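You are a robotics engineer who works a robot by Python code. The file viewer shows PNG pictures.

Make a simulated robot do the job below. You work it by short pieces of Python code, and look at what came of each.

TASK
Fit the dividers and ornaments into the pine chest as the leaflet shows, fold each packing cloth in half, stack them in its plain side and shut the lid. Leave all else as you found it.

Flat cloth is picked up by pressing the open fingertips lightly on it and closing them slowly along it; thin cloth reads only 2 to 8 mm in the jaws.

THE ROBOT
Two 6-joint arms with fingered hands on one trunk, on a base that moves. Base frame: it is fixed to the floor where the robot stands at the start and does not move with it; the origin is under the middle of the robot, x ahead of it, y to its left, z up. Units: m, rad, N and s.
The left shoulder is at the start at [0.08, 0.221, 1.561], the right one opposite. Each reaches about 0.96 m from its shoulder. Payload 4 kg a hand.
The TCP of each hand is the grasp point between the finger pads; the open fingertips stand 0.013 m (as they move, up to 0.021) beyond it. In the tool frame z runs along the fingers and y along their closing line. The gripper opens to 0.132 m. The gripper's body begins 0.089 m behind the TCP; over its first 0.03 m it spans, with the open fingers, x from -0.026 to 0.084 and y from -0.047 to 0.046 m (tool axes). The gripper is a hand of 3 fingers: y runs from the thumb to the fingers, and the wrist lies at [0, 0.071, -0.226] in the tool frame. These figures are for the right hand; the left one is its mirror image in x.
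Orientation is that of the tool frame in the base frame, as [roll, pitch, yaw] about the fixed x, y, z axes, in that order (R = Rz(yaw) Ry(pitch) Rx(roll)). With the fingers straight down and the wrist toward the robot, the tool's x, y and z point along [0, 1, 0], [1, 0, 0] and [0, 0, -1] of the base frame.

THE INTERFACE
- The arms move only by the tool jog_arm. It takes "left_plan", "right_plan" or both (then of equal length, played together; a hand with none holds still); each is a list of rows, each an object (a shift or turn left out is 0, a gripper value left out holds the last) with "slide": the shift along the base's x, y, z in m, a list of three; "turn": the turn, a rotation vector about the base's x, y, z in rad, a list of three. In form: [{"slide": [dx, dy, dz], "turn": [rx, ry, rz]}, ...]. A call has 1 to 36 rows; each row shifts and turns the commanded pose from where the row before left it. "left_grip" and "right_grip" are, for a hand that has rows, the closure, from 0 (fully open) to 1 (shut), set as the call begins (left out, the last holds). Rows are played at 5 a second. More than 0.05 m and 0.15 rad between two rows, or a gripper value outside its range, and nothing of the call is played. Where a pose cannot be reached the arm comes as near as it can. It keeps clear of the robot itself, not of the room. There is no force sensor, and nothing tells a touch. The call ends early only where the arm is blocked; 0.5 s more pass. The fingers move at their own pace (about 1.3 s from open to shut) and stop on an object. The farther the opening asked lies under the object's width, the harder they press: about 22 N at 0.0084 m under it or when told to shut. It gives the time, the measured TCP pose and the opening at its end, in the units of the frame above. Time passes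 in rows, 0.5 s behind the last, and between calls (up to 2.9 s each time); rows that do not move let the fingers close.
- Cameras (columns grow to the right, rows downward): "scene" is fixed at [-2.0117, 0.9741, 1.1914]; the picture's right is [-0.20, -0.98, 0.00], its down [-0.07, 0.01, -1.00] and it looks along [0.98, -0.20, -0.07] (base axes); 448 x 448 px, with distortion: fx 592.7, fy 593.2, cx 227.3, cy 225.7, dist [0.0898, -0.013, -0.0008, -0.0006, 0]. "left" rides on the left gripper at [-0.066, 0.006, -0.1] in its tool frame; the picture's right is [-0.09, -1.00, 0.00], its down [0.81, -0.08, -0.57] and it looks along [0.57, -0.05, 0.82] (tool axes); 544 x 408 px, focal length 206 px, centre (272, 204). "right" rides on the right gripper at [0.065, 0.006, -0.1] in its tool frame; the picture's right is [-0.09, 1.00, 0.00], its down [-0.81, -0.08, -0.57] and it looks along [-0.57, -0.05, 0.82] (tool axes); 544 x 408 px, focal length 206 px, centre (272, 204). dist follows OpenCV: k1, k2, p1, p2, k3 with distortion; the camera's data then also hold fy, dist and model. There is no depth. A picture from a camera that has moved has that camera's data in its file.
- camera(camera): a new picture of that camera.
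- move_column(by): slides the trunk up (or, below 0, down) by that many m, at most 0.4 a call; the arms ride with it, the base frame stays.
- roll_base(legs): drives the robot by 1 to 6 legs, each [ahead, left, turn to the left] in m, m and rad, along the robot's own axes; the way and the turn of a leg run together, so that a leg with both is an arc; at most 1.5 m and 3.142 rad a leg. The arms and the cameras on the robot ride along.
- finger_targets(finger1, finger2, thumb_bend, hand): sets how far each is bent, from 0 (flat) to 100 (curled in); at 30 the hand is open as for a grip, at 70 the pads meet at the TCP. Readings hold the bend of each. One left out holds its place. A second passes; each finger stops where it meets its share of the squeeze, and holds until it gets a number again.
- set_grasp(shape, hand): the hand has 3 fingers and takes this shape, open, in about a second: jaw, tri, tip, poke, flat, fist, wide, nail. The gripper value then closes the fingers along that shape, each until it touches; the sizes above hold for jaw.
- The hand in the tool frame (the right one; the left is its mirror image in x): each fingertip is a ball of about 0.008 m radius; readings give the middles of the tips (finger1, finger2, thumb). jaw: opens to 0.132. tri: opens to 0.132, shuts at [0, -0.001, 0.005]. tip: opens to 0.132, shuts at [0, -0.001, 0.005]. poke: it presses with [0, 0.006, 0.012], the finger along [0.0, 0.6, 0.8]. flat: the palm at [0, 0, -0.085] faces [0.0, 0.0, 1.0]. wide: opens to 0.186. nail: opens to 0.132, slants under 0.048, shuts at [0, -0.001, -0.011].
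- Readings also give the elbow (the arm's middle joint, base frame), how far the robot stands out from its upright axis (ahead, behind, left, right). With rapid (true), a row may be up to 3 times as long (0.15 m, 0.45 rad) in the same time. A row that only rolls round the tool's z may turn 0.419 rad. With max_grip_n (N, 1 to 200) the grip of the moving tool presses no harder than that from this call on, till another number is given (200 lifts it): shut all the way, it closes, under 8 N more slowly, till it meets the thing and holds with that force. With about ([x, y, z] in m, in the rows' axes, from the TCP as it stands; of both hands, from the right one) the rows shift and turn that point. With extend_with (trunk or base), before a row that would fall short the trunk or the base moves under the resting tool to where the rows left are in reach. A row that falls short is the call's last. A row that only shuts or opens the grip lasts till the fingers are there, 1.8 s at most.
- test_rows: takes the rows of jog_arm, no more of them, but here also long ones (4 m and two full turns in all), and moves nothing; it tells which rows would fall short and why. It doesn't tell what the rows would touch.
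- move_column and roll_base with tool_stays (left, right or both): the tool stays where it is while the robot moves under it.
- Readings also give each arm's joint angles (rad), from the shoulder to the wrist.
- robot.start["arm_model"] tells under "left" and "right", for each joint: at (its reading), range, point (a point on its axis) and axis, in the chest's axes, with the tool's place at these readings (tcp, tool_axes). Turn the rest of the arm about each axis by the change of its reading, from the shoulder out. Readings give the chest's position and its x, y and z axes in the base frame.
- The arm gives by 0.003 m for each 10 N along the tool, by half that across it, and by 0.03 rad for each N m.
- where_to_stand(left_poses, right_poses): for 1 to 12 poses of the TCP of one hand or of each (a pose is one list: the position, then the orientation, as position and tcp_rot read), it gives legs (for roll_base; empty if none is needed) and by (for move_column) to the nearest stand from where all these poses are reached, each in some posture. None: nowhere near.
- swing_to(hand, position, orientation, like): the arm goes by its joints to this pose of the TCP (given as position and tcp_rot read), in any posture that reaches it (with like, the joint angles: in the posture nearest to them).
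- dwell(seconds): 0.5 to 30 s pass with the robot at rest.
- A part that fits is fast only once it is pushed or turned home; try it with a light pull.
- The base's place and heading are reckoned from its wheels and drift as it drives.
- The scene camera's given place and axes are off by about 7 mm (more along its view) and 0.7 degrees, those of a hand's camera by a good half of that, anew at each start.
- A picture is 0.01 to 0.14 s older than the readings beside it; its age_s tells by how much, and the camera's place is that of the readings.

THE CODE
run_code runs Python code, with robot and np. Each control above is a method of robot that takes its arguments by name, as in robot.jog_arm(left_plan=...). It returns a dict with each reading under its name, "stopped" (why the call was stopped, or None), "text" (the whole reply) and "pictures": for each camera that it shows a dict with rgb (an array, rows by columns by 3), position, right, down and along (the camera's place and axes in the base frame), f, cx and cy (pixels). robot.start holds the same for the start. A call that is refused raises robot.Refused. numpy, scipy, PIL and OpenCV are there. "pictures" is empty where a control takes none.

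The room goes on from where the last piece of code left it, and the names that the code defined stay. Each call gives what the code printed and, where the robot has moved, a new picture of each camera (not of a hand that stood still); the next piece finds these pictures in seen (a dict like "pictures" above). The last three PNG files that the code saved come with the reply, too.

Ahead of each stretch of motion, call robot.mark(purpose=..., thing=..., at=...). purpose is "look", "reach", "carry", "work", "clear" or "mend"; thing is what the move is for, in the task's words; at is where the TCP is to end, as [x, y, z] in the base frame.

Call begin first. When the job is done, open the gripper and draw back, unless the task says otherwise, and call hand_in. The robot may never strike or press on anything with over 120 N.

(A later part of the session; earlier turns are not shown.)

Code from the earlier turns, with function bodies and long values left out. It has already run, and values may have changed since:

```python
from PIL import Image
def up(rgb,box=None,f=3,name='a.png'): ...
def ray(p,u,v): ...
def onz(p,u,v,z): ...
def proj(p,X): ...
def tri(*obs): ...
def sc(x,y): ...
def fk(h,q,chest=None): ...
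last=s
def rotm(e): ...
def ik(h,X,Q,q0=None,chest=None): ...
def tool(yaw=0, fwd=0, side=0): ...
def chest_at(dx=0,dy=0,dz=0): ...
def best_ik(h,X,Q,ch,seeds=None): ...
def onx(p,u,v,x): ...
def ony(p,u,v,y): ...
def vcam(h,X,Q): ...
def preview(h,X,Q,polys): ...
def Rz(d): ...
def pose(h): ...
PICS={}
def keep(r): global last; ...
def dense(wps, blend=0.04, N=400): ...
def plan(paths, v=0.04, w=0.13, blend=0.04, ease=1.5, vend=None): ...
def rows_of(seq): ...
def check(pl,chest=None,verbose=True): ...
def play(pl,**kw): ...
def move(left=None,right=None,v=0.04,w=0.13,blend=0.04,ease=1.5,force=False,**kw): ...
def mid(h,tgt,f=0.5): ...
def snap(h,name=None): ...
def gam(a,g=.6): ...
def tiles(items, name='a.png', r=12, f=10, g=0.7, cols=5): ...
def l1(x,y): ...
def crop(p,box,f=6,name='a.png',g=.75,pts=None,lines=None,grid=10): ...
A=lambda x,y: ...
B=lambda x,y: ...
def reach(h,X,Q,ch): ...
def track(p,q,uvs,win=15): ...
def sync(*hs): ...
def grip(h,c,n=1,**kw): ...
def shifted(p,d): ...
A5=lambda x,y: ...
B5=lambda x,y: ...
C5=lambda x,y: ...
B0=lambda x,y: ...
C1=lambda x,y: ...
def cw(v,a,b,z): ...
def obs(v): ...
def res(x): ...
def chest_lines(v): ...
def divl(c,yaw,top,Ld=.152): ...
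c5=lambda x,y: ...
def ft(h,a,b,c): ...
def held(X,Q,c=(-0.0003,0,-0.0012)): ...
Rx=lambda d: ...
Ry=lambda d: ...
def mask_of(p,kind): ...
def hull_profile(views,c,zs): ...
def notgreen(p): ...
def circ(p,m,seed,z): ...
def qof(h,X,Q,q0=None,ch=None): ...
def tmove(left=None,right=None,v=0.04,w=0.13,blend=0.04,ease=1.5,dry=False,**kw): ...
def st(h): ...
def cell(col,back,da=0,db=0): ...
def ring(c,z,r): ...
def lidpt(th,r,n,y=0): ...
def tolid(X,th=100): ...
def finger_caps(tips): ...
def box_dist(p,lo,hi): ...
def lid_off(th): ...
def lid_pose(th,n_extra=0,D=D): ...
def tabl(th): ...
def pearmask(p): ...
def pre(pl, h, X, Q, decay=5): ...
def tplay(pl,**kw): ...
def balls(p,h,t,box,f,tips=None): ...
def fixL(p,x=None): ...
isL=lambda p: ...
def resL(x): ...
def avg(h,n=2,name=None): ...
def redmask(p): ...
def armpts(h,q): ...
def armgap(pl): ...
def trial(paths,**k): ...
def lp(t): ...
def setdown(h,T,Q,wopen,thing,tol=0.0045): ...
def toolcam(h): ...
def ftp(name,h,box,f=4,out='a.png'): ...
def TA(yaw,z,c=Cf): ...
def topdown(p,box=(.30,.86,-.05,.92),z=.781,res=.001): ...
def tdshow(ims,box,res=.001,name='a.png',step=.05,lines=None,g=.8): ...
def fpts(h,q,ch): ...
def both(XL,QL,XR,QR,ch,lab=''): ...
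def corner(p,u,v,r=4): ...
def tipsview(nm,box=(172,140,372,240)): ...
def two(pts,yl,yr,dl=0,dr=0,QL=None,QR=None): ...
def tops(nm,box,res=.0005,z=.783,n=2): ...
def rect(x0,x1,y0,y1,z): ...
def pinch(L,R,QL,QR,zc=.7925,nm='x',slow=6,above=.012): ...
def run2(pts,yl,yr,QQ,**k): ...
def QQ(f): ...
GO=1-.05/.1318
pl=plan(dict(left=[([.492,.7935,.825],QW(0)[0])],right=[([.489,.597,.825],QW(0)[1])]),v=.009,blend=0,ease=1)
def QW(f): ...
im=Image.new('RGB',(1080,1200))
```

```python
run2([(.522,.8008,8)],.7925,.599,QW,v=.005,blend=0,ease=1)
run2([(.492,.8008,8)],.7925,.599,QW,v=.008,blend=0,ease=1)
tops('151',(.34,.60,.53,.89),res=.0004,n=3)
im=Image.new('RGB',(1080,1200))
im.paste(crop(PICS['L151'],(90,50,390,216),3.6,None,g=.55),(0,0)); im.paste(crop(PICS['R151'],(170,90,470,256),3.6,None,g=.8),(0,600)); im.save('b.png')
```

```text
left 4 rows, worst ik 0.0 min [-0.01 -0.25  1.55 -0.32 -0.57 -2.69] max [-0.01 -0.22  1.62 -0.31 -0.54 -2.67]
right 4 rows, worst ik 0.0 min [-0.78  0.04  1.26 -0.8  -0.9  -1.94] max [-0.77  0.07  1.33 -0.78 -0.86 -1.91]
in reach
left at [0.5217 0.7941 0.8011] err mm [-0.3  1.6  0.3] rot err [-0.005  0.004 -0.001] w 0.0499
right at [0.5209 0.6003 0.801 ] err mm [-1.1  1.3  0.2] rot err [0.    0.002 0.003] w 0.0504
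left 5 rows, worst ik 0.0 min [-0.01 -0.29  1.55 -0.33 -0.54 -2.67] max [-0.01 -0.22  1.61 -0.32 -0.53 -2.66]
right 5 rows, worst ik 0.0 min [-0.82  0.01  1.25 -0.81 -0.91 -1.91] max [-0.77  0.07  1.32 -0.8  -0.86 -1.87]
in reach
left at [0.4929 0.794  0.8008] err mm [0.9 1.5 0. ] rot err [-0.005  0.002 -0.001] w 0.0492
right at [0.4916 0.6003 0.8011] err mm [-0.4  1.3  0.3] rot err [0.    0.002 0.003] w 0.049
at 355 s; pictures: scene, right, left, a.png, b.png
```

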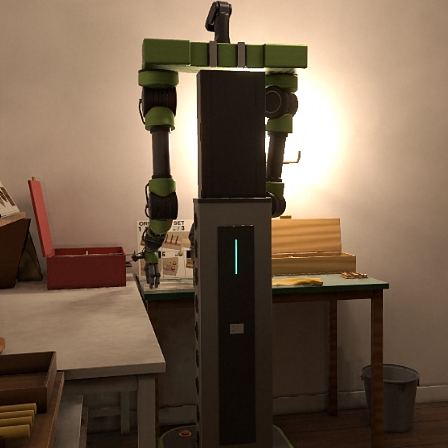

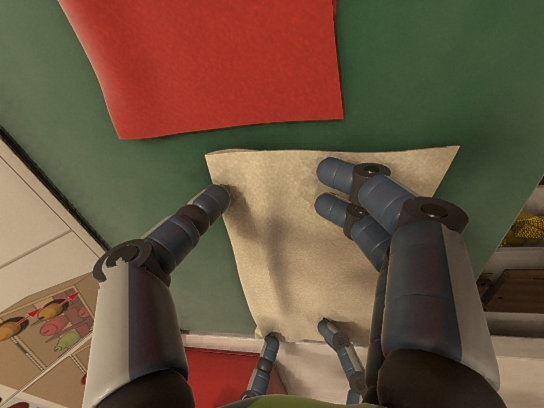

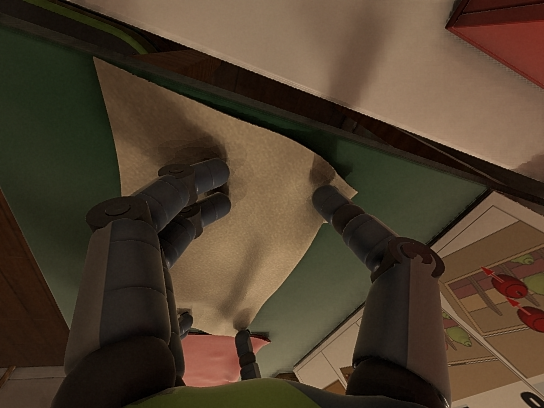

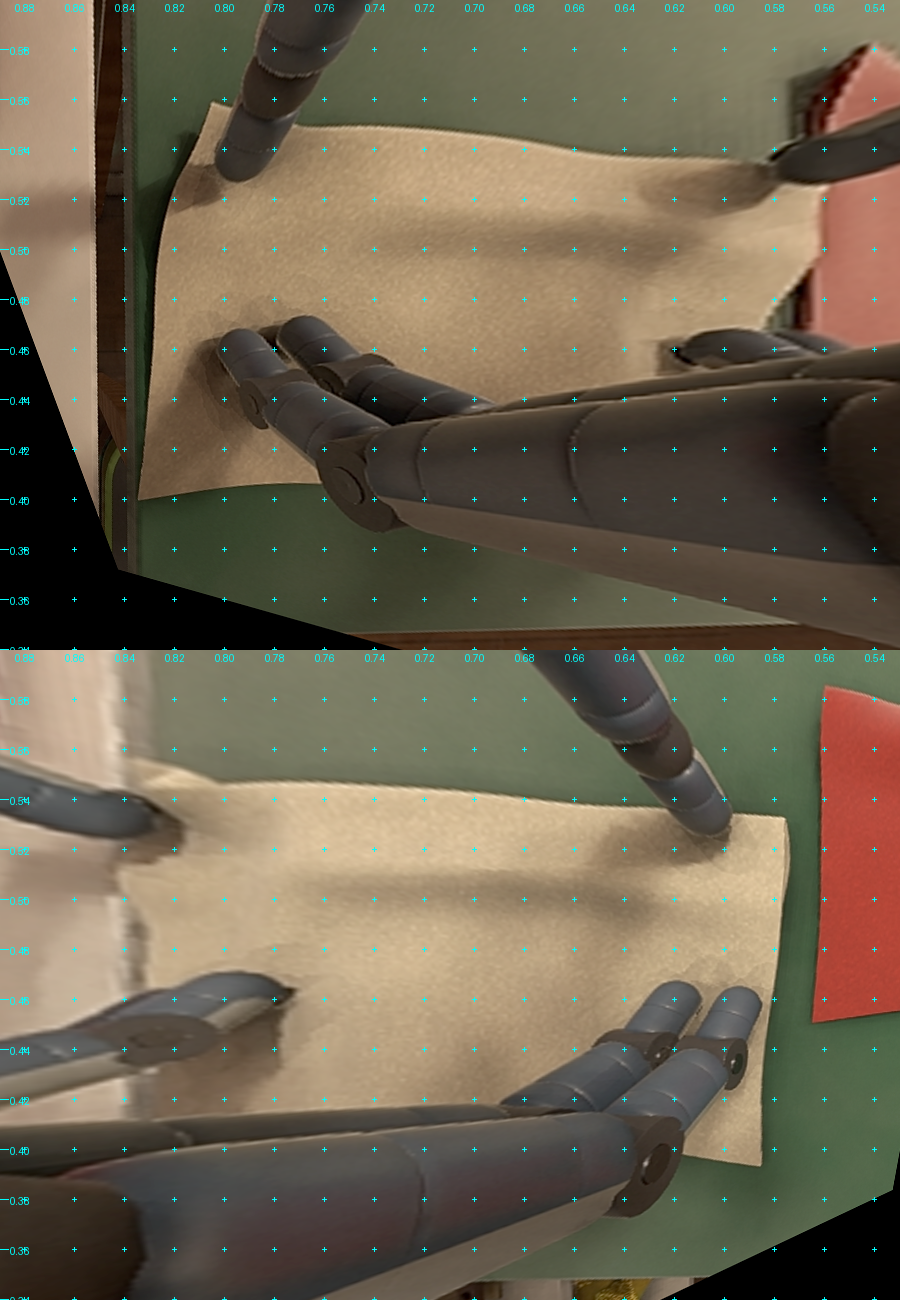

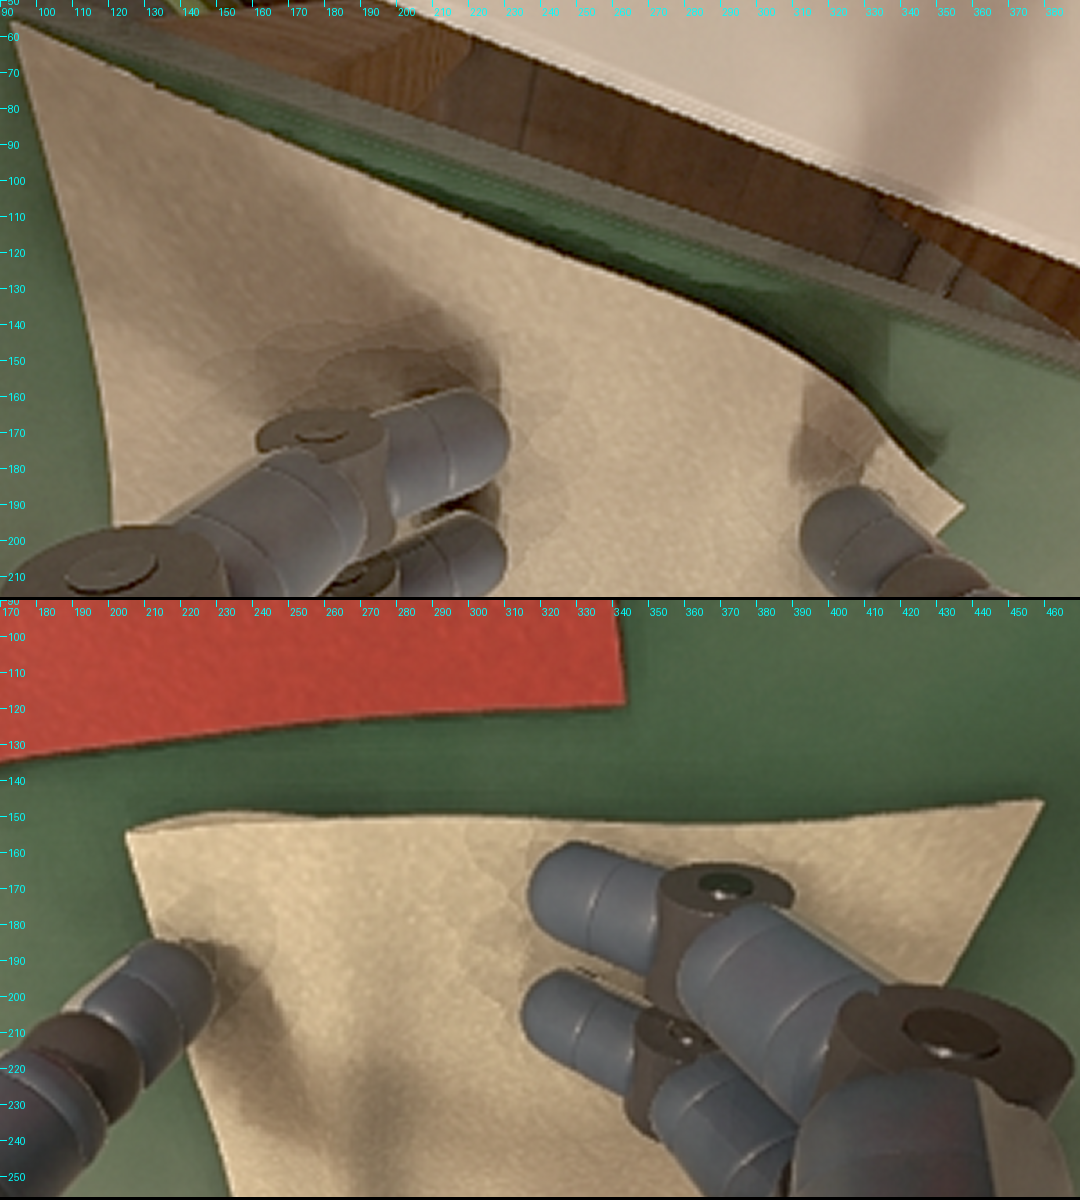

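```python
im=Image.new('RGB',(1100,1100))
for i,k in enumerate(['R137','R141','R145','R149']):
    im.paste(crop(PICS[k],(150,300,330,408),3,None,g=.7),(550*(i%2),330*(i//2)))
im.paste(crop(PICS['S134'],(110,240,150,290),8,None,g=.7),(0,670)); im.paste(crop(PICS['L1'],(230,350,400,408),4,None,g=.7),(350,670))
im.save('a.png')
```

```text
at 355 s; pictures: a.png
```

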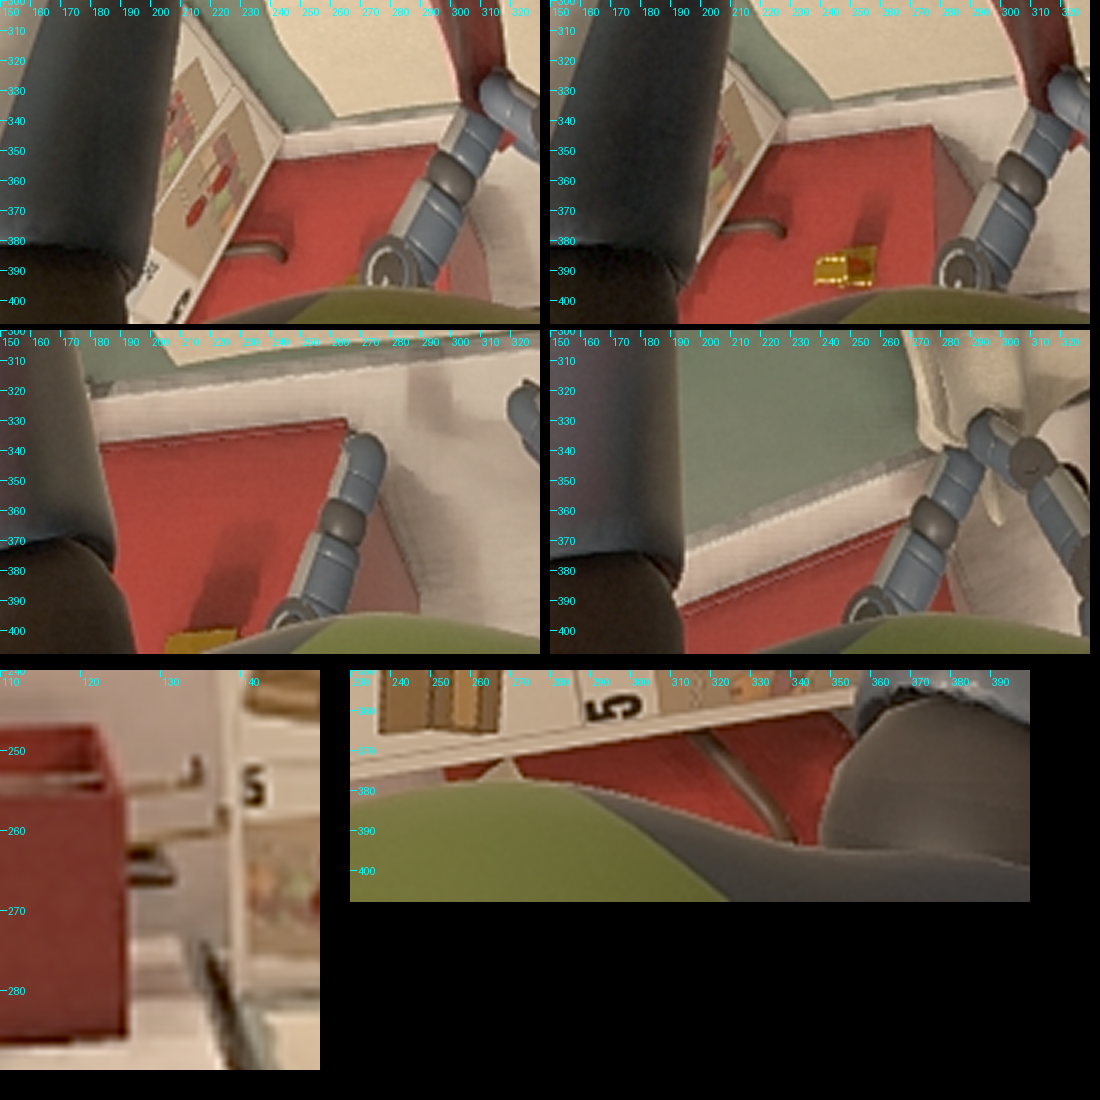

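```python
a=ony(PICS['R141'],258.5,382,.90); b=ony(PICS['R145'],229,399,.90); c=ony(PICS['R141'],248,395,.852); print(a,b,c)
QLs,QRs=QW(8)
XLend=np.array([.578,.785,.8008]); body=[XLend+QLs@[-.084,y,z] for y in(-.02,.03) for z in(-.089,-.12)]; print(np.round(body,3))
assert min(a[0],b[0],c[0])-max(q[0] for q in body)>.015
P=dict(left=[([.497,.79,.809],QLs),([.526,.785,.809],QLs),([.53,.785,.8008],QLs)],right=[([.495,.601,.809],QRs),([.514,.605,.809],QRs),([.517,.605,.8008],QRs)])
play(trial(P,v=[.008,.015,.005],blend=.006,ease=1))
move(left=[(XLend,QLs)],right=[([.545,.605,.8008],QRs)],v=.008,blend=0,ease=1)
tops('152',(.36,.62,.53,.89),res=.0004,n=3)
im=Image.new('RGB',(1080,1200))
im.paste(crop(PICS['L152'],(30,30,330,196),3.6,None,g=.55),(0,0)); im.paste(crop(PICS['R152'],(200,90,500,256),3.6,None,g=.8),(0,600)); im.save('b.png')
```

```text
[0.5957 0.9    0.8664] [0.5953 0.9    0.8649] [0.6032 0.852  0.9003]
[[0.565 0.871 0.889]
 [0.56  0.871 0.92 ]
 [0.517 0.859 0.882]
 [0.512 0.859 0.913]]
left 6 rows, worst ik 0.0 min [-0.03 -0.29  1.53 -0.36 -0.56 -2.66] max [-0.01 -0.2   1.63 -0.33 -0.53 -2.62]
right 6 rows, worst ik 0.0 min [-0.82  0.01  1.25 -0.81 -0.92 -1.91] max [-0.79  0.07  1.34 -0.79 -0.88 -1.87]
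in reach
left at [0.5297 0.787  0.8007] err mm [-0.3  2.  -0.1] rot err [-0.005  0.002 -0.001] w 0.0499
right at [0.5158 0.6065 0.8011] err mm [-1.2  1.5  0.3] rot err [0.    0.002 0.003] w 0.0503
left 8 rows, worst ik 0.0 min [-0.03 -0.2   1.41 -0.35 -0.55 -2.63] max [-0.03 -0.07  1.53 -0.35 -0.55 -2.62]
right 8 rows, worst ik 0.0 min [-0.79  0.07  1.18 -0.81 -0.88 -1.92] max [-0.74  0.13  1.25 -0.8  -0.83 -1.89]
left at [0.5774 0.7866 0.8013] err mm [-0.6  1.6  0.5] rot err [-0.005  0.004 -0.001] w 0.049
right at [0.544  0.6063 0.8007] err mm [-1.   1.3 -0.1] rot err [0.    0.002 0.003] w 0.0498
at 359 s; pictures: scene, right, left, a.png, b.png
```

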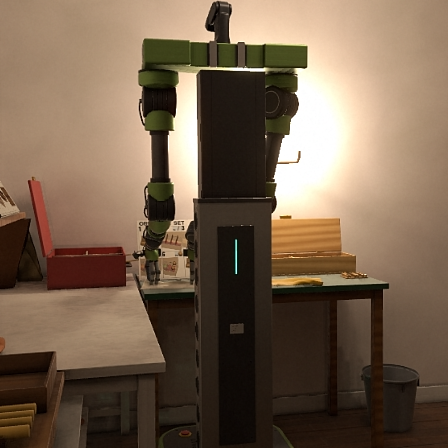

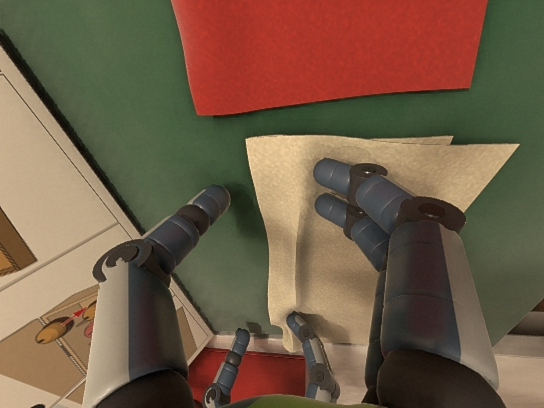

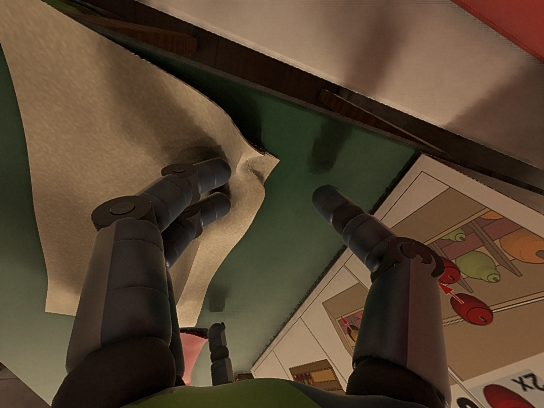

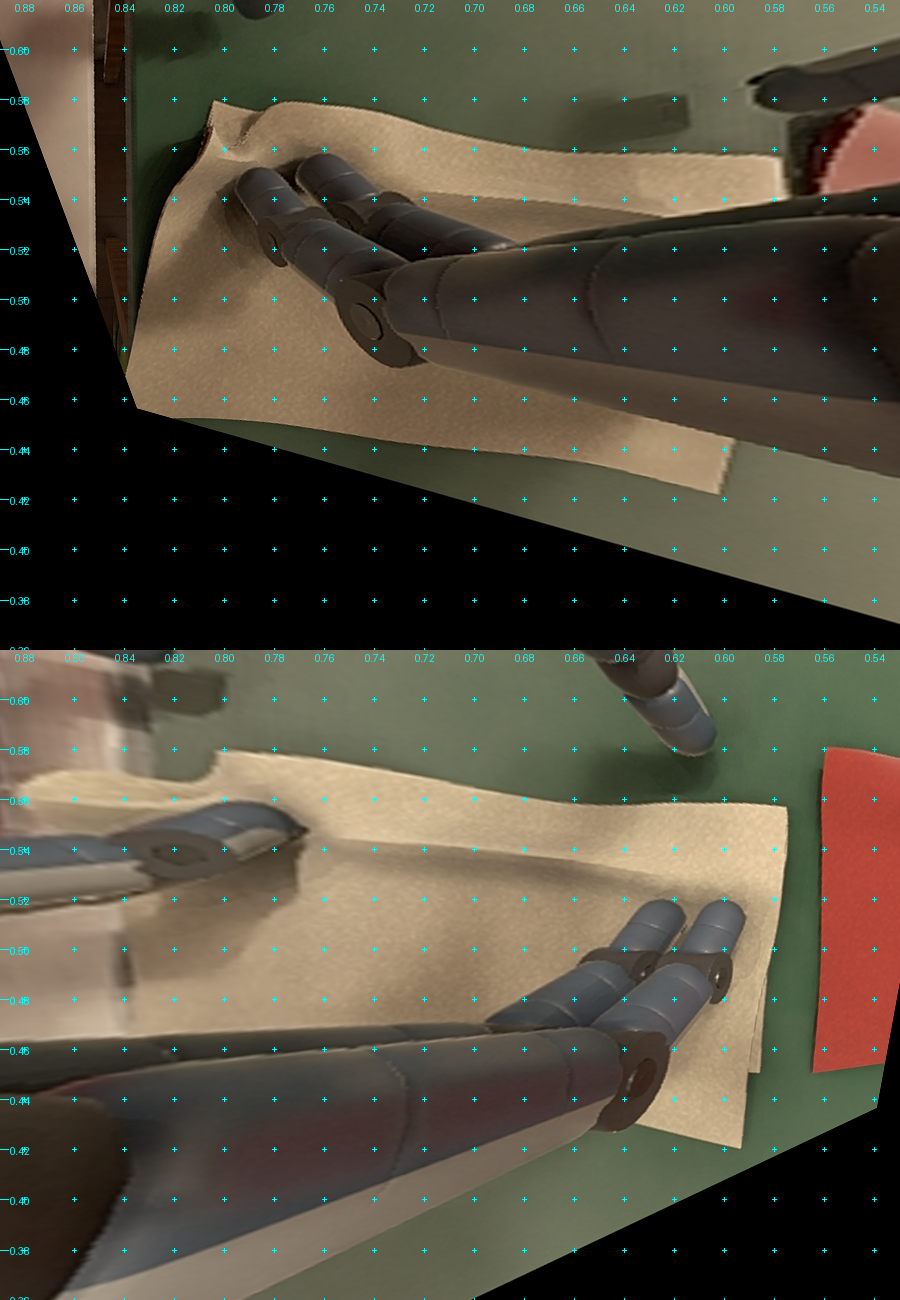

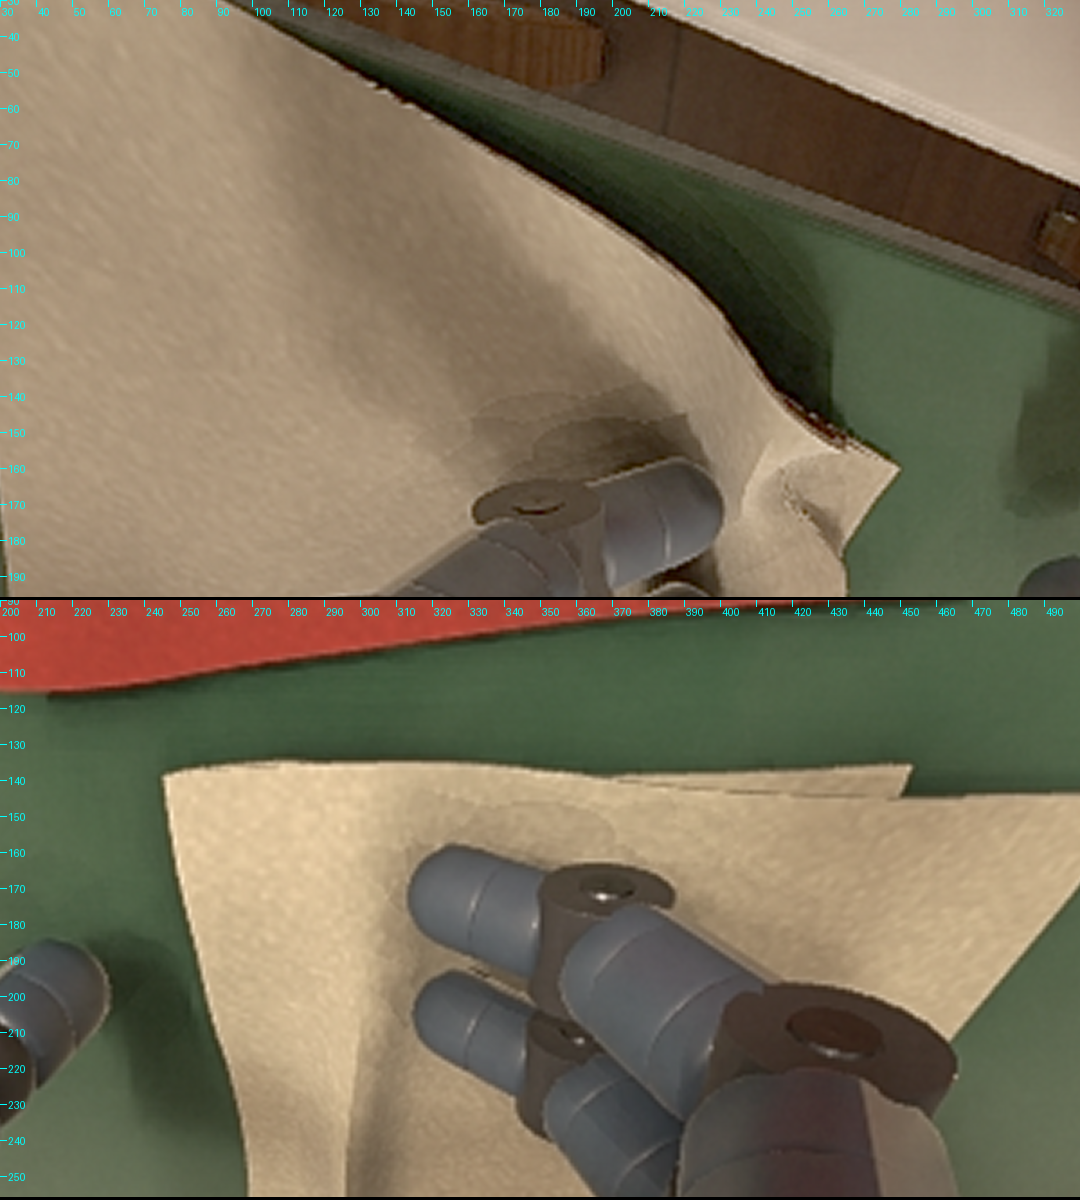

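```python
robot.mark(purpose='reach',thing='white packing cloth',at=[.5385,.607,.793])
QLp,QRp=QW(-3.5)
P=dict(left=[([.574,.785,.812],QW(6)[0]),([.5595,.782,.812],QLp)],right=[([.543,.605,.812],QW(6)[1]),([.5385,.606,.812],QRp)])
play(trial(P,v=.008,w=.09,blend=.004,ease=1))
pinch([.5595,.782],[.5385,.606],QLp,QRp,zc=.7927,nm='153',above=.01)
```

```text
left 5 rows, worst ik 0.0 min [-0.04 -0.07  1.41 -0.35 -0.82 -2.75] max [-0.03 -0.02  1.46 -0.24 -0.55 -2.63]
right 5 rows, worst ik 0.0 min [-0.74  0.13  1.18 -0.8  -0.95 -2.18] max [-0.68  0.19  1.22 -0.52 -0.83 -1.92]
in reach
left at [0.5592 0.7834 0.8112] err mm [-0.3  1.4 -0.8] rot err [-0.003 -0.004 -0.   ] w 0.0498
right at [0.5371 0.6071 0.8118] err mm [-1.4  1.1 -0.2] rot err [0.004 0.001 0.001] w 0.0499
left 4 rows, worst ik 0.0 min [-0.04 -0.02  1.37 -0.26 -0.82 -2.75] max [-0.04 -0.01  1.44 -0.24 -0.76 -2.73]
right 4 rows, worst ik 0.0 min [-0.68  0.19  1.1  -0.55 -0.95 -2.18] max [-0.68  0.21  1.19 -0.52 -0.89 -2.13]
in reach
left at [0.5603 0.7837 0.7959] err mm [0.8 1.7 3.2] rot err [ 0.002 -0.012  0.002] w 0.0492
right at [0.5387 0.6071 0.7961] err mm [0.2 1.1 3.4] rot err [ 0.001 -0.01   0.001] w 0.0493
left width 0.0061 [[-0.0116, 0.0094, 0.0058], [0.0114, 0.0102, 0.0051], [0.0, -0.0138, 0.0044]] [69.0, 69.0, 67.0] [0.5604, 0.7827, 0.7958] t 365.1
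right width 0.0095 [[0.012, 0.0006, 0.0022], [-0.0122, -0.0002, 0.0045], [-0.0003, -0.0193, 0.003]] [73.0, 73.0, 62.0] [0.5387, 0.608, 0.795] t 365.1
left width 0.0037 [[-0.0116, 0.0064, 0.0046], [0.0126, 0.0085, 0.0034], [-0.0006, -0.0102, 0.0033]] [71.0, 70.0, 68.0] [0.5598, 0.7823, 0.7952] t 365.7
right width 0.0066 [[0.012, -0.0012, 0.0036], [-0.0122, -0.0002, 0.0045], [0.0, -0.0171, 0.0021]] [74.0, 73.0, 63.0] [0.5378, 0.6081, 0.7952] t 365.7
at 366 s; pictures: scene, right, left, a.png
```

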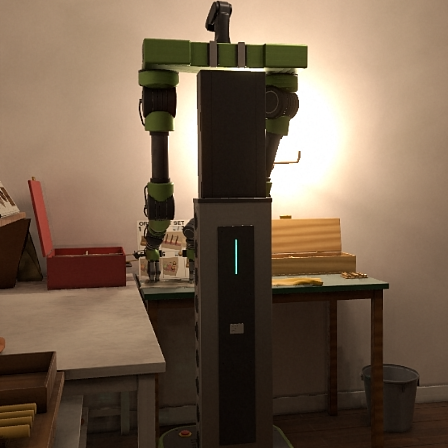

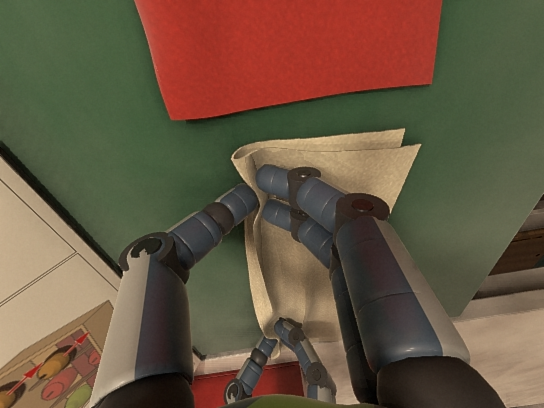

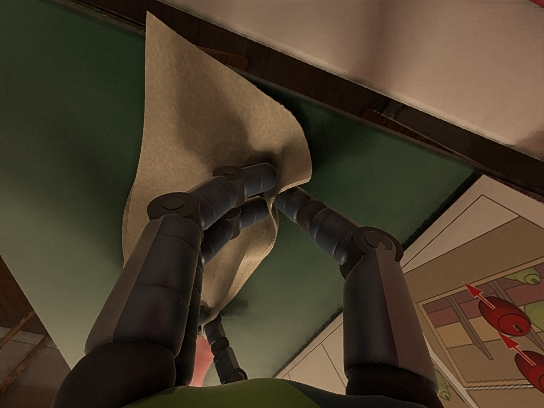

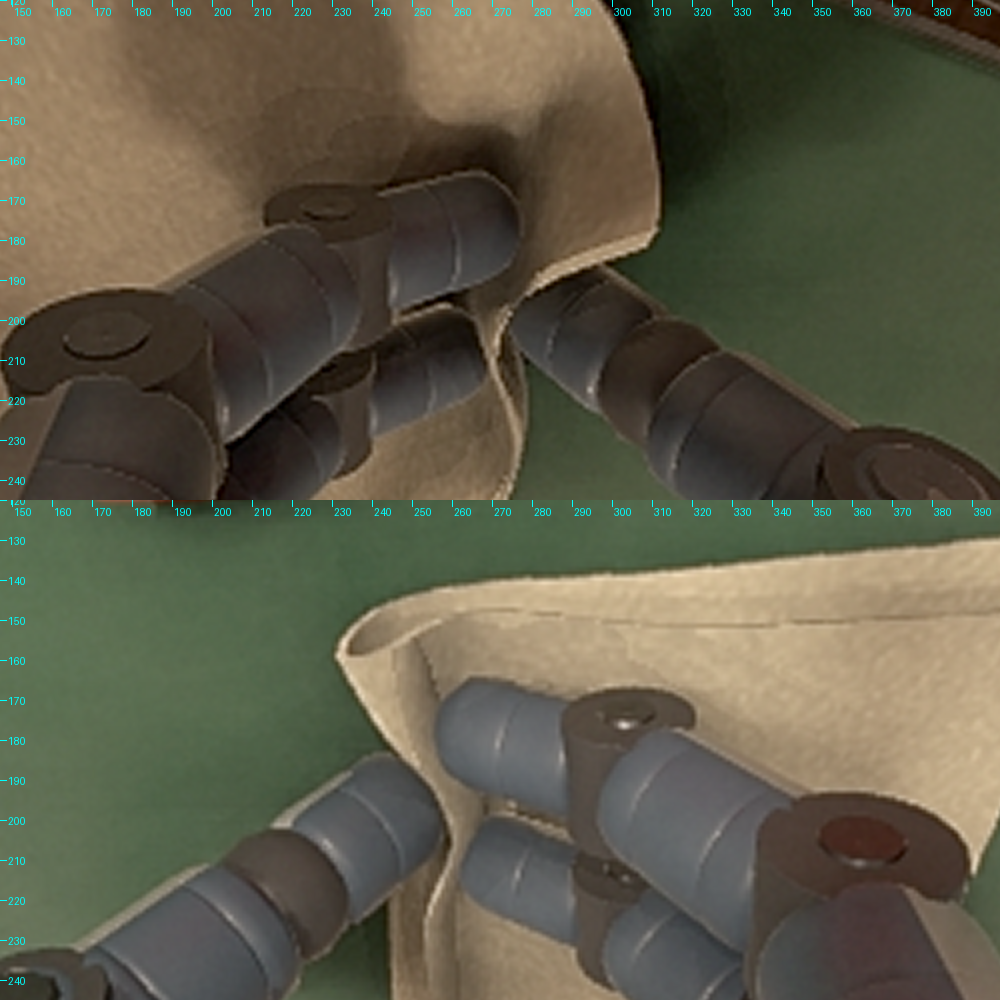

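```python
robot.mark(purpose='carry',thing='white packing cloth',at=[.768,.14,.823])
P=dict(left=[([.555,.782,.83],QW(0)[0]),([.51,.775,.90],QW(0)[0]),([.50,.77,.975],QW(0)[0])],right=[([.54,.606,.83],QW(0)[1]),([.503,.598,.90],QW(0)[1]),([.495,.592,.975],QW(0)[1])])
play(trial(P,v=[.012,.025,.025],blend=.02)); st('left'); st('right')
tipsview('154',(122,70,422,240))
for bx,by,dz in((.17,.30,-.055),(.20,.30,-.055)):
    ch=chest_at(bx,by,dz); print('base',bx,by)
    for nm,x,yl,yr,z,wl,wr,f in(('hang',.68,.315,.137,1.0,-172,170,0),('in',.768,.315,.137,.822,-172,170,15),('in',.79,.315,.137,.815,-172,170,30),('red',.55,.53,.345,.793,-168,176,-3),('yel',.48,.27,.085,.793,-180,166,-3)):
        both([x,yl,z],tool(wl,f),[x,yr,z],tool(wr,f),ch,nm)
```

```text
left 11 rows, worst ik 0.0 min [-0.09 -0.23  1.36 -0.26 -1.22 -2.81] max [-0.03 -0.    2.11 -0.22 -0.76 -2.73]
right 11 rows, worst ik 0.0 min [-0.75  0.02  1.09 -0.57 -1.39 -2.36] max [-0.68  0.21  1.85 -0.49 -0.89 -2.13]
in reach
left at [0.4996 0.7717 0.9751] err mm [-0.4  1.7  0.1] rot err [ 0.    -0.002 -0.002] w 0.0034
right at [0.4939 0.5937 0.9752] err mm [-1.1  1.7  0.2] rot err [0.002 0.    0.004] w 0.0051
left width 0.0034 [[-0.0124, 0.0054, 0.0044], [0.0126, 0.0085, 0.0034], [0.0004, -0.0094, 0.0031]] [71.0, 70.0, 68.0] [0.4996, 0.7717, 0.9751] t 368.8
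right width 0.0051 [[0.012, -0.0022, 0.0028], [-0.0117, -0.0008, 0.0052], [0.0, -0.0171, 0.0021]] [74.0, 73.0, 63.0] [0.4939, 0.5937, 0.9752] t 368.8
base 0.17 0.3
hang L [-0.54  0.13  1.81 -0.42 -1.38 -2.5 ] 0.0 R [-0.19 -0.01  1.97 -0.24 -1.3  -2.79] 0.0 gap 0.156
in L [-0.51  0.24  1.05 -0.9  -0.64 -1.92] 0.0 R [-0.18  0.09  1.25 -0.58 -0.48 -2.37] 0.0 gap 0.156
in L [-0.53  0.25  0.89 -1.57 -0.59 -1.25] 0.0 R [-0.19  0.08  1.12 -1.58 -0.29 -1.36] 0.0 gap 0.156
red L [-0.02 -0.32  1.66 -0.23 -0.72 -2.79] 0.0 R [-0.85 -0.01  1.36 -0.59 -1.02 -2.  ] 0.0 gap 0.165
yel L [-0.98 -0.16  1.53 -0.61 -1.05 -1.94] 0.0 R [-0.13 -0.49  1.77 -0.37 -0.7  -2.56] 0.0 gap 0.168
base 0.2 0.3
hang L [-0.58  0.06  1.88 -0.44 -1.41 -2.47] 0.0 R [-0.21 -0.08  2.05 -0.25 -1.31 -2.78] 0.0 gap 0.156
in L [-0.54  0.16  1.16 -0.89 -0.69 -1.92] 0.0 R [-0.19  0.01  1.34 -0.58 -0.5  -2.37] 0.0 gap 0.156
in L [-0.57  0.16  1.01 -1.51 -0.62 -1.3 ] 0.0 R [-0.21 -0.01  1.22 -1.52 -0.3  -1.41] 0.0 gap 0.156
red L [-0.03 -0.4   1.71 -0.23 -0.7  -2.78] 0.0 R [-0.91 -0.06  1.42 -0.61 -1.06 -1.94] 0.0 gap 0.165
yel L [-1.06 -0.21  1.56 -0.63 -1.1  -1.86] 0.0 R [-0.16 -0.56  1.8  -0.4  -0.68 -2.5 ] 0.0 gap 0.168
at 369 s; pictures: scene, right, left, a.png
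```

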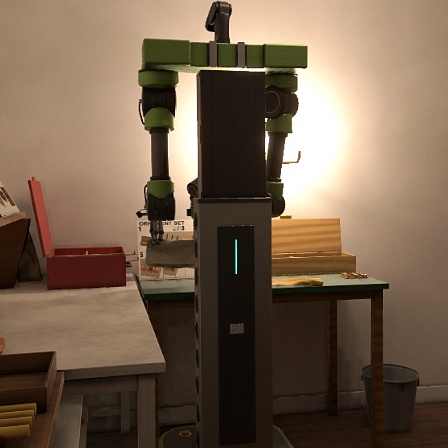

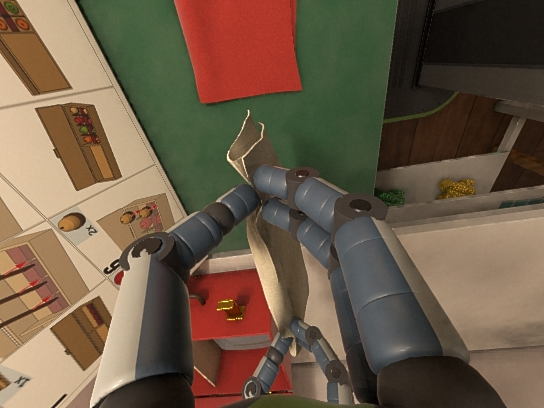

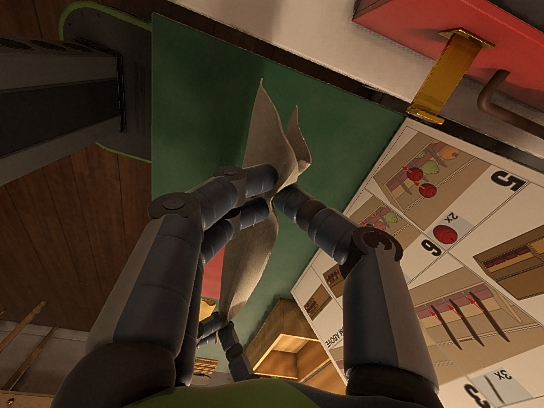

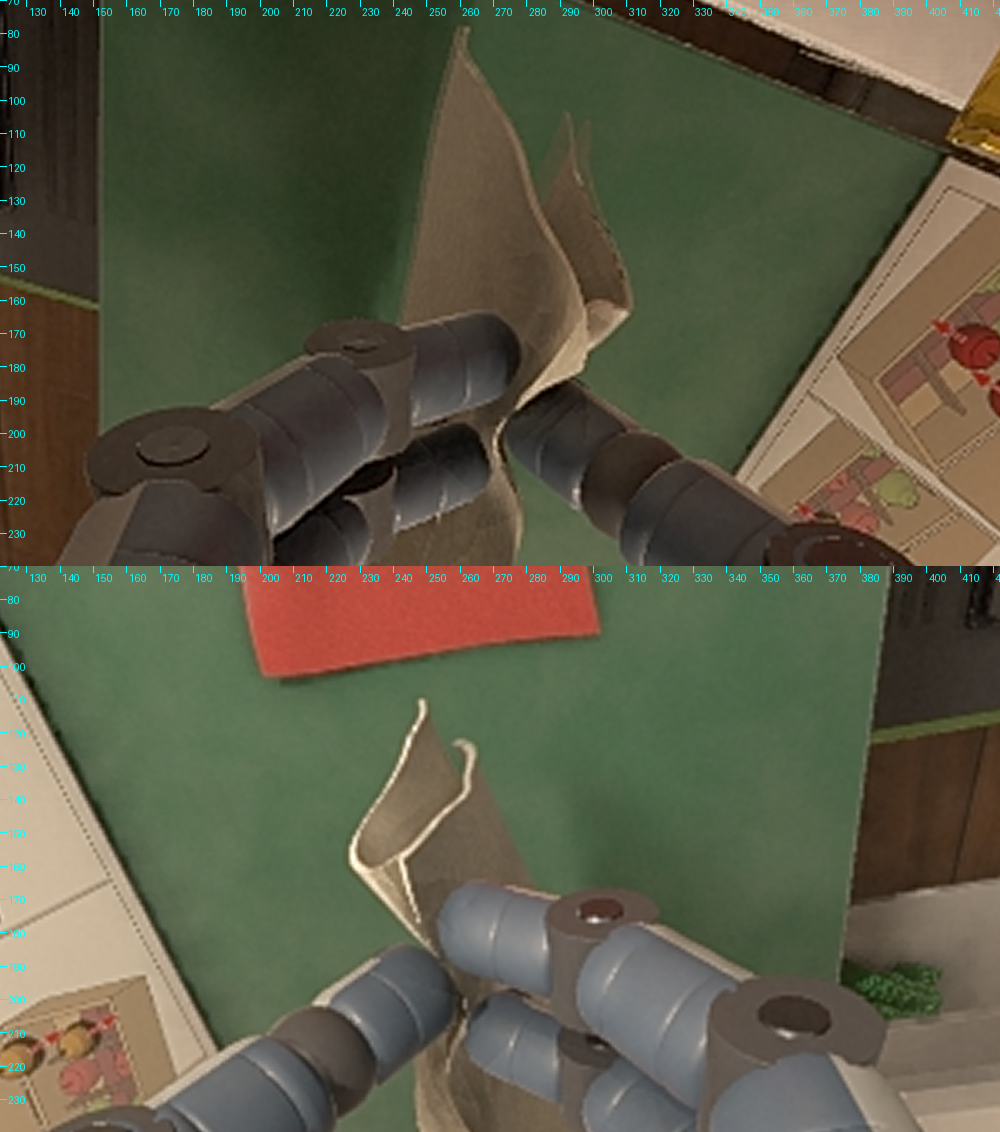

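```python
ps=avg('scene',8,'S155')
XL,_=pose('left'); XR,_=pose('right')
crop(ps,(130,215,210,285),13,'a.png',g=.7,pts=[XL,XR,XL-[0,0,.125]])
pL=avg('left',3,'L155'); pR=avg('right',3,'R155')
for z in(.85,.87): print('L near',onz(pL,261,78.5,z).round(3),'L far',onz(pL,294,105,z).round(3),'R far',onz(pR,248.5,110.5,z).round(3),'R near',onz(pR,260,123,z).round(3))
im=Image.new('RGB',(1080,800)); im.paste(crop(pL,(190,180,310,360),4.4,None,g=.55),(0,0)); im.paste(crop(pR,(220,180,340,360),4.4,None,g=.7),(540,0)); im.save('b.png')
```

```text
L near [0.473 0.821 0.85 ] L far [0.511 0.81  0.85 ] R far [0.514 0.567 0.85 ] R near [0.505 0.58  0.85 ]
L near [0.474 0.822 0.87 ] L far [0.509 0.812 0.87 ] R far [0.511 0.563 0.87 ] R near [0.503 0.576 0.87 ]
at 370 s; pictures: a.png, b.png
```

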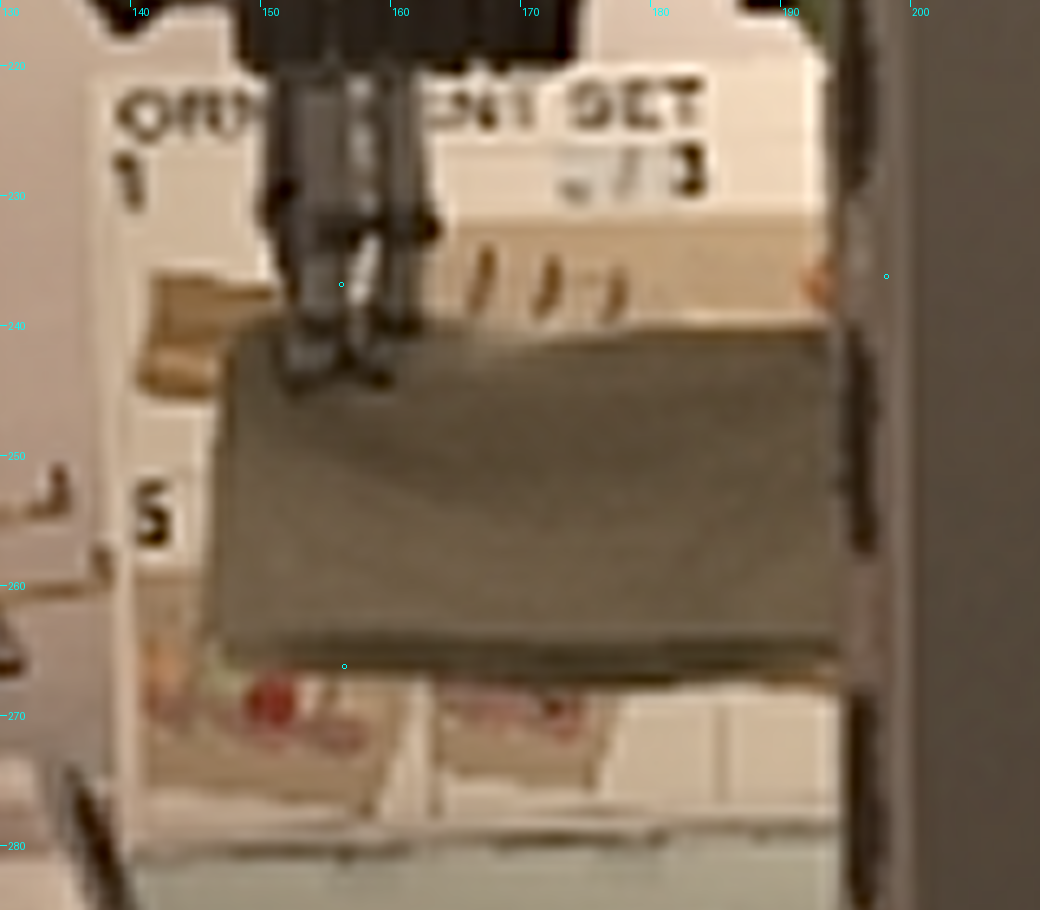

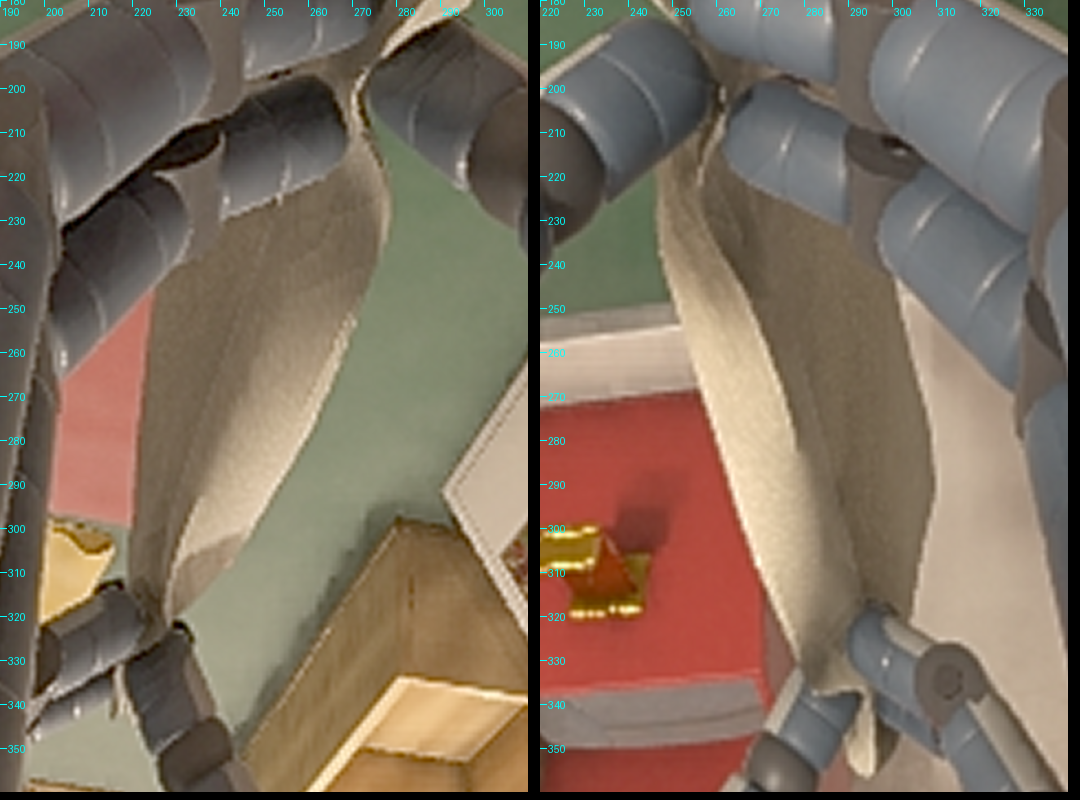

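```python
b=last['robot x, y, heading']
r=keep(robot.roll_base(legs=[[.18-b[0],.30-b[1],-b[2]]])); print(r['stopped'],last['robot x, y, heading'],last['chest position'])
sync(); print(pose('left')[0],pose('right')[0]); st('left'); st('right')
def QC(f): return tool(-170,f),tool(170,f)
P=dict(left=[([.615,.37,1.003],QC(0)[0]),([.682,.305,1.0],QC(0)[0])],right=[([.609,.192,1.003],QC(0)[1]),([.676,.127,1.0],QC(0)[1])])
pl=trial(P,v=.03,blend=.04,ease=2.5); print(armgap(pl)); play(pl)
pL=avg('left',3,'L156'); pR=avg('right',3,'R156')
box=(.62,.86,.03,.45)
ims=[tdshow(topdown(p,box,res=.0004,z=.867),box,res=.0004,name=None,step=.02) for p in (pL,pR)]
im=Image.new('RGB',(ims[0].width,ims[0].height*2))
for i,t in enumerate(ims): im.paste(t,(0,t.height*i))
im.save('a.png')
```

```text
None [0.1837, 0.3013, -0.003] [0.1889, 0.3018, 1.5053]
[0.6211 0.5172 0.9743] [0.6153 0.3392 0.9747]
left width 0.0034 [[-0.0124, 0.0054, 0.0044], [0.0126, 0.0085, 0.0034], [0.0004, -0.0094, 0.0031]] [71.0, 70.0, 68.0] [0.6211, 0.5172, 0.9743] t 372.0
right width 0.0051 [[0.012, -0.0022, 0.0028], [-0.0117, -0.0008, 0.0052], [0.0, -0.0171, 0.0021]] [74.0, 73.0, 63.0] [0.6153, 0.3392, 0.9747] t 372.0
left 11 rows, worst ik 0.0 min [-0.58 -0.23  1.81 -0.46 -1.42 -2.82] max [-0.08  0.13  2.12 -0.22 -1.22 -2.43]
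right 11 rows, worst ik 0.0 min [-0.75 -0.15  1.86 -0.49 -1.39 -2.81] max [-0.17  0.02  2.12 -0.23 -1.3  -2.36]
in reach
0.154
left at [0.6812 0.3048 1.    ] err mm [-0.8 -0.2  0. ] rot err [ 0.002 -0.001  0.   ] w 0.0034
right at [0.6756 0.1279 1.    ] err mm [-0.4  0.9  0. ] rot err [-0.002  0.002  0.003] w 0.005
at 375 s; pictures: scene, right, left, a.png
```

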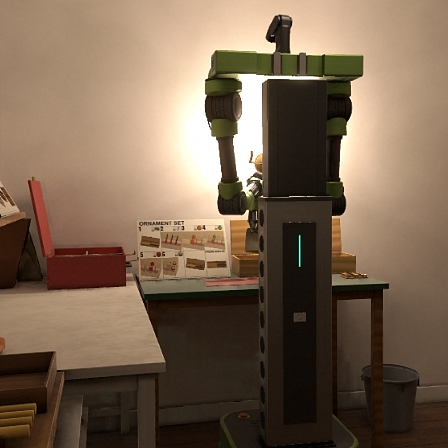

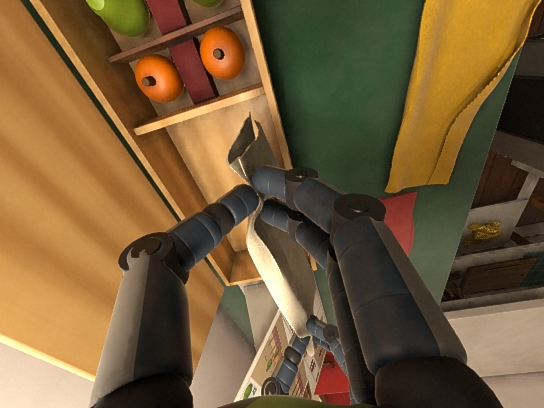

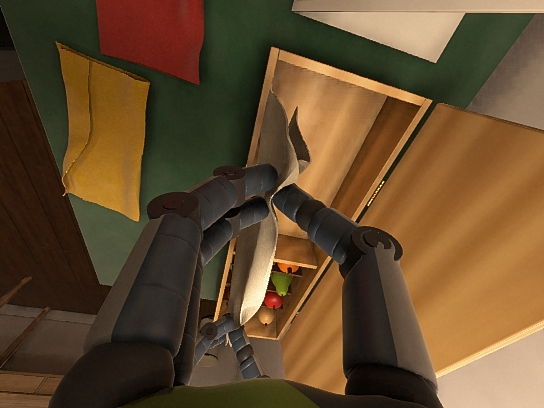

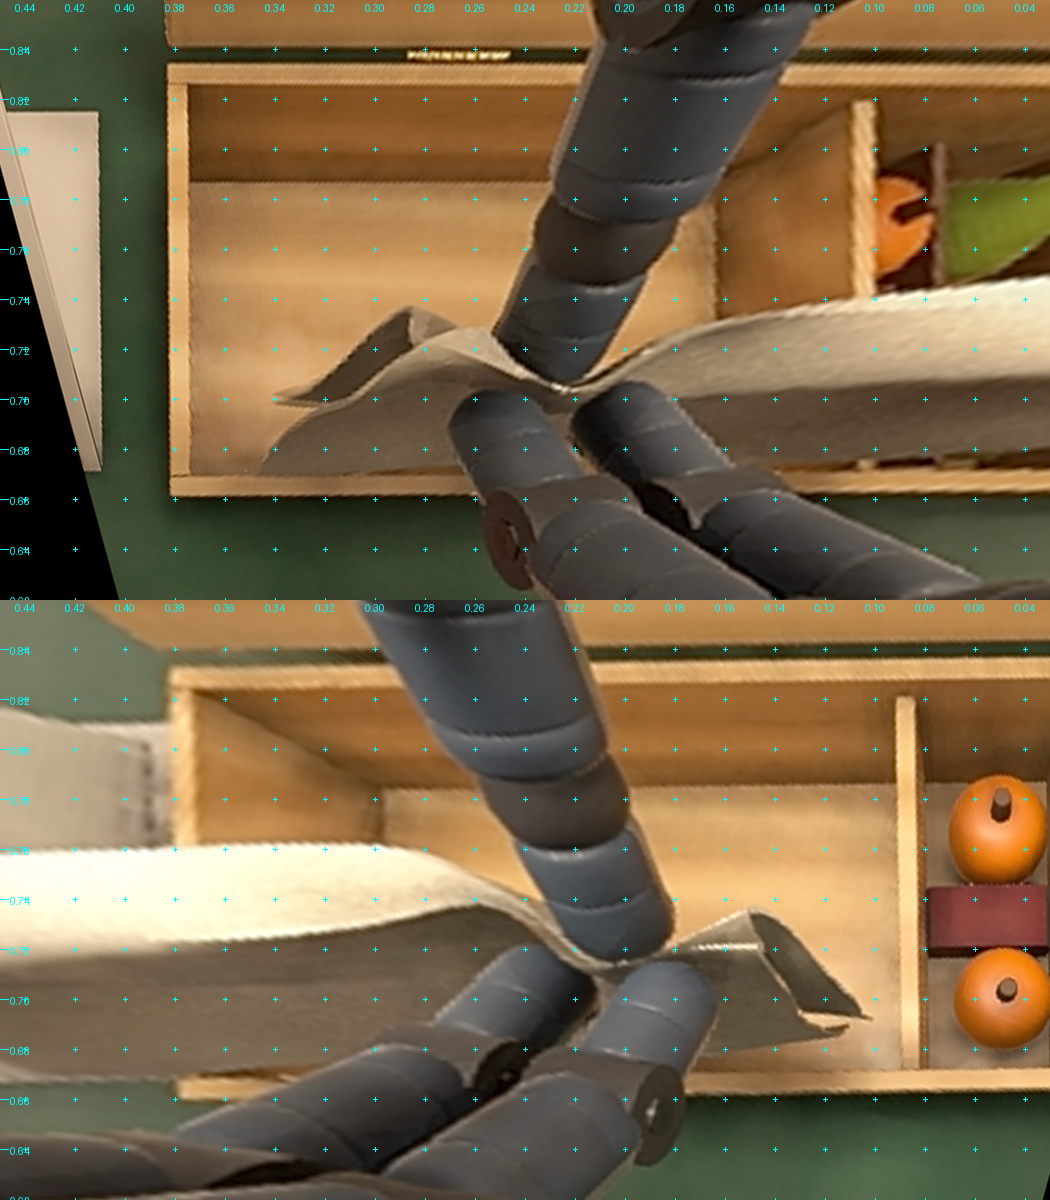

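```python
def lay(pts,yl,yr,dl,dr,**k):
    P=dict(left=[([x+dl,yl,z],QC(f)[0]) for x,z,f in pts],right=[([x+dr,yr,z],QC(f)[1]) for x,z,f in pts])
    kw={q:k.pop(q) for q in list(k) if q.endswith('grip')}
    pl=trial(P,**k); assert pl; return play(pl,**kw)
lay([(.691,.97,0),(.692,.915,0),(.706,.893,2),(.738,.862,7),(.775,.824,12)],.31,.131,0,-.006,v=[.02,.022,.016,.016,.016],blend=.015)
tops('157',(.64,.86,.05,.41),res=.0004,z=.795)
```

```text
left 14 rows, worst ik 0.0 min [-0.58  0.11  1.05 -0.83 -1.41 -2.43] max [-0.52  0.27  1.81 -0.46 -0.71 -1.96]
right 14 rows, worst ik 0.0 min [-0.17 -0.06  1.29 -0.47 -1.3  -2.82] max [-0.16  0.08  2.02 -0.23 -0.54 -2.5 ]
in reach
left at [0.7742 0.3099 0.8233] err mm [-0.8 -0.1 -0.7] rot err [ 0.    -0.001 -0.002] w 0.0034
right at [0.7683 0.1322 0.8238] err mm [-0.7  1.2 -0.2] rot err [-0.002  0.002 -0.   ] w 0.005
at 378 s; pictures: scene, right, left, a.png
```

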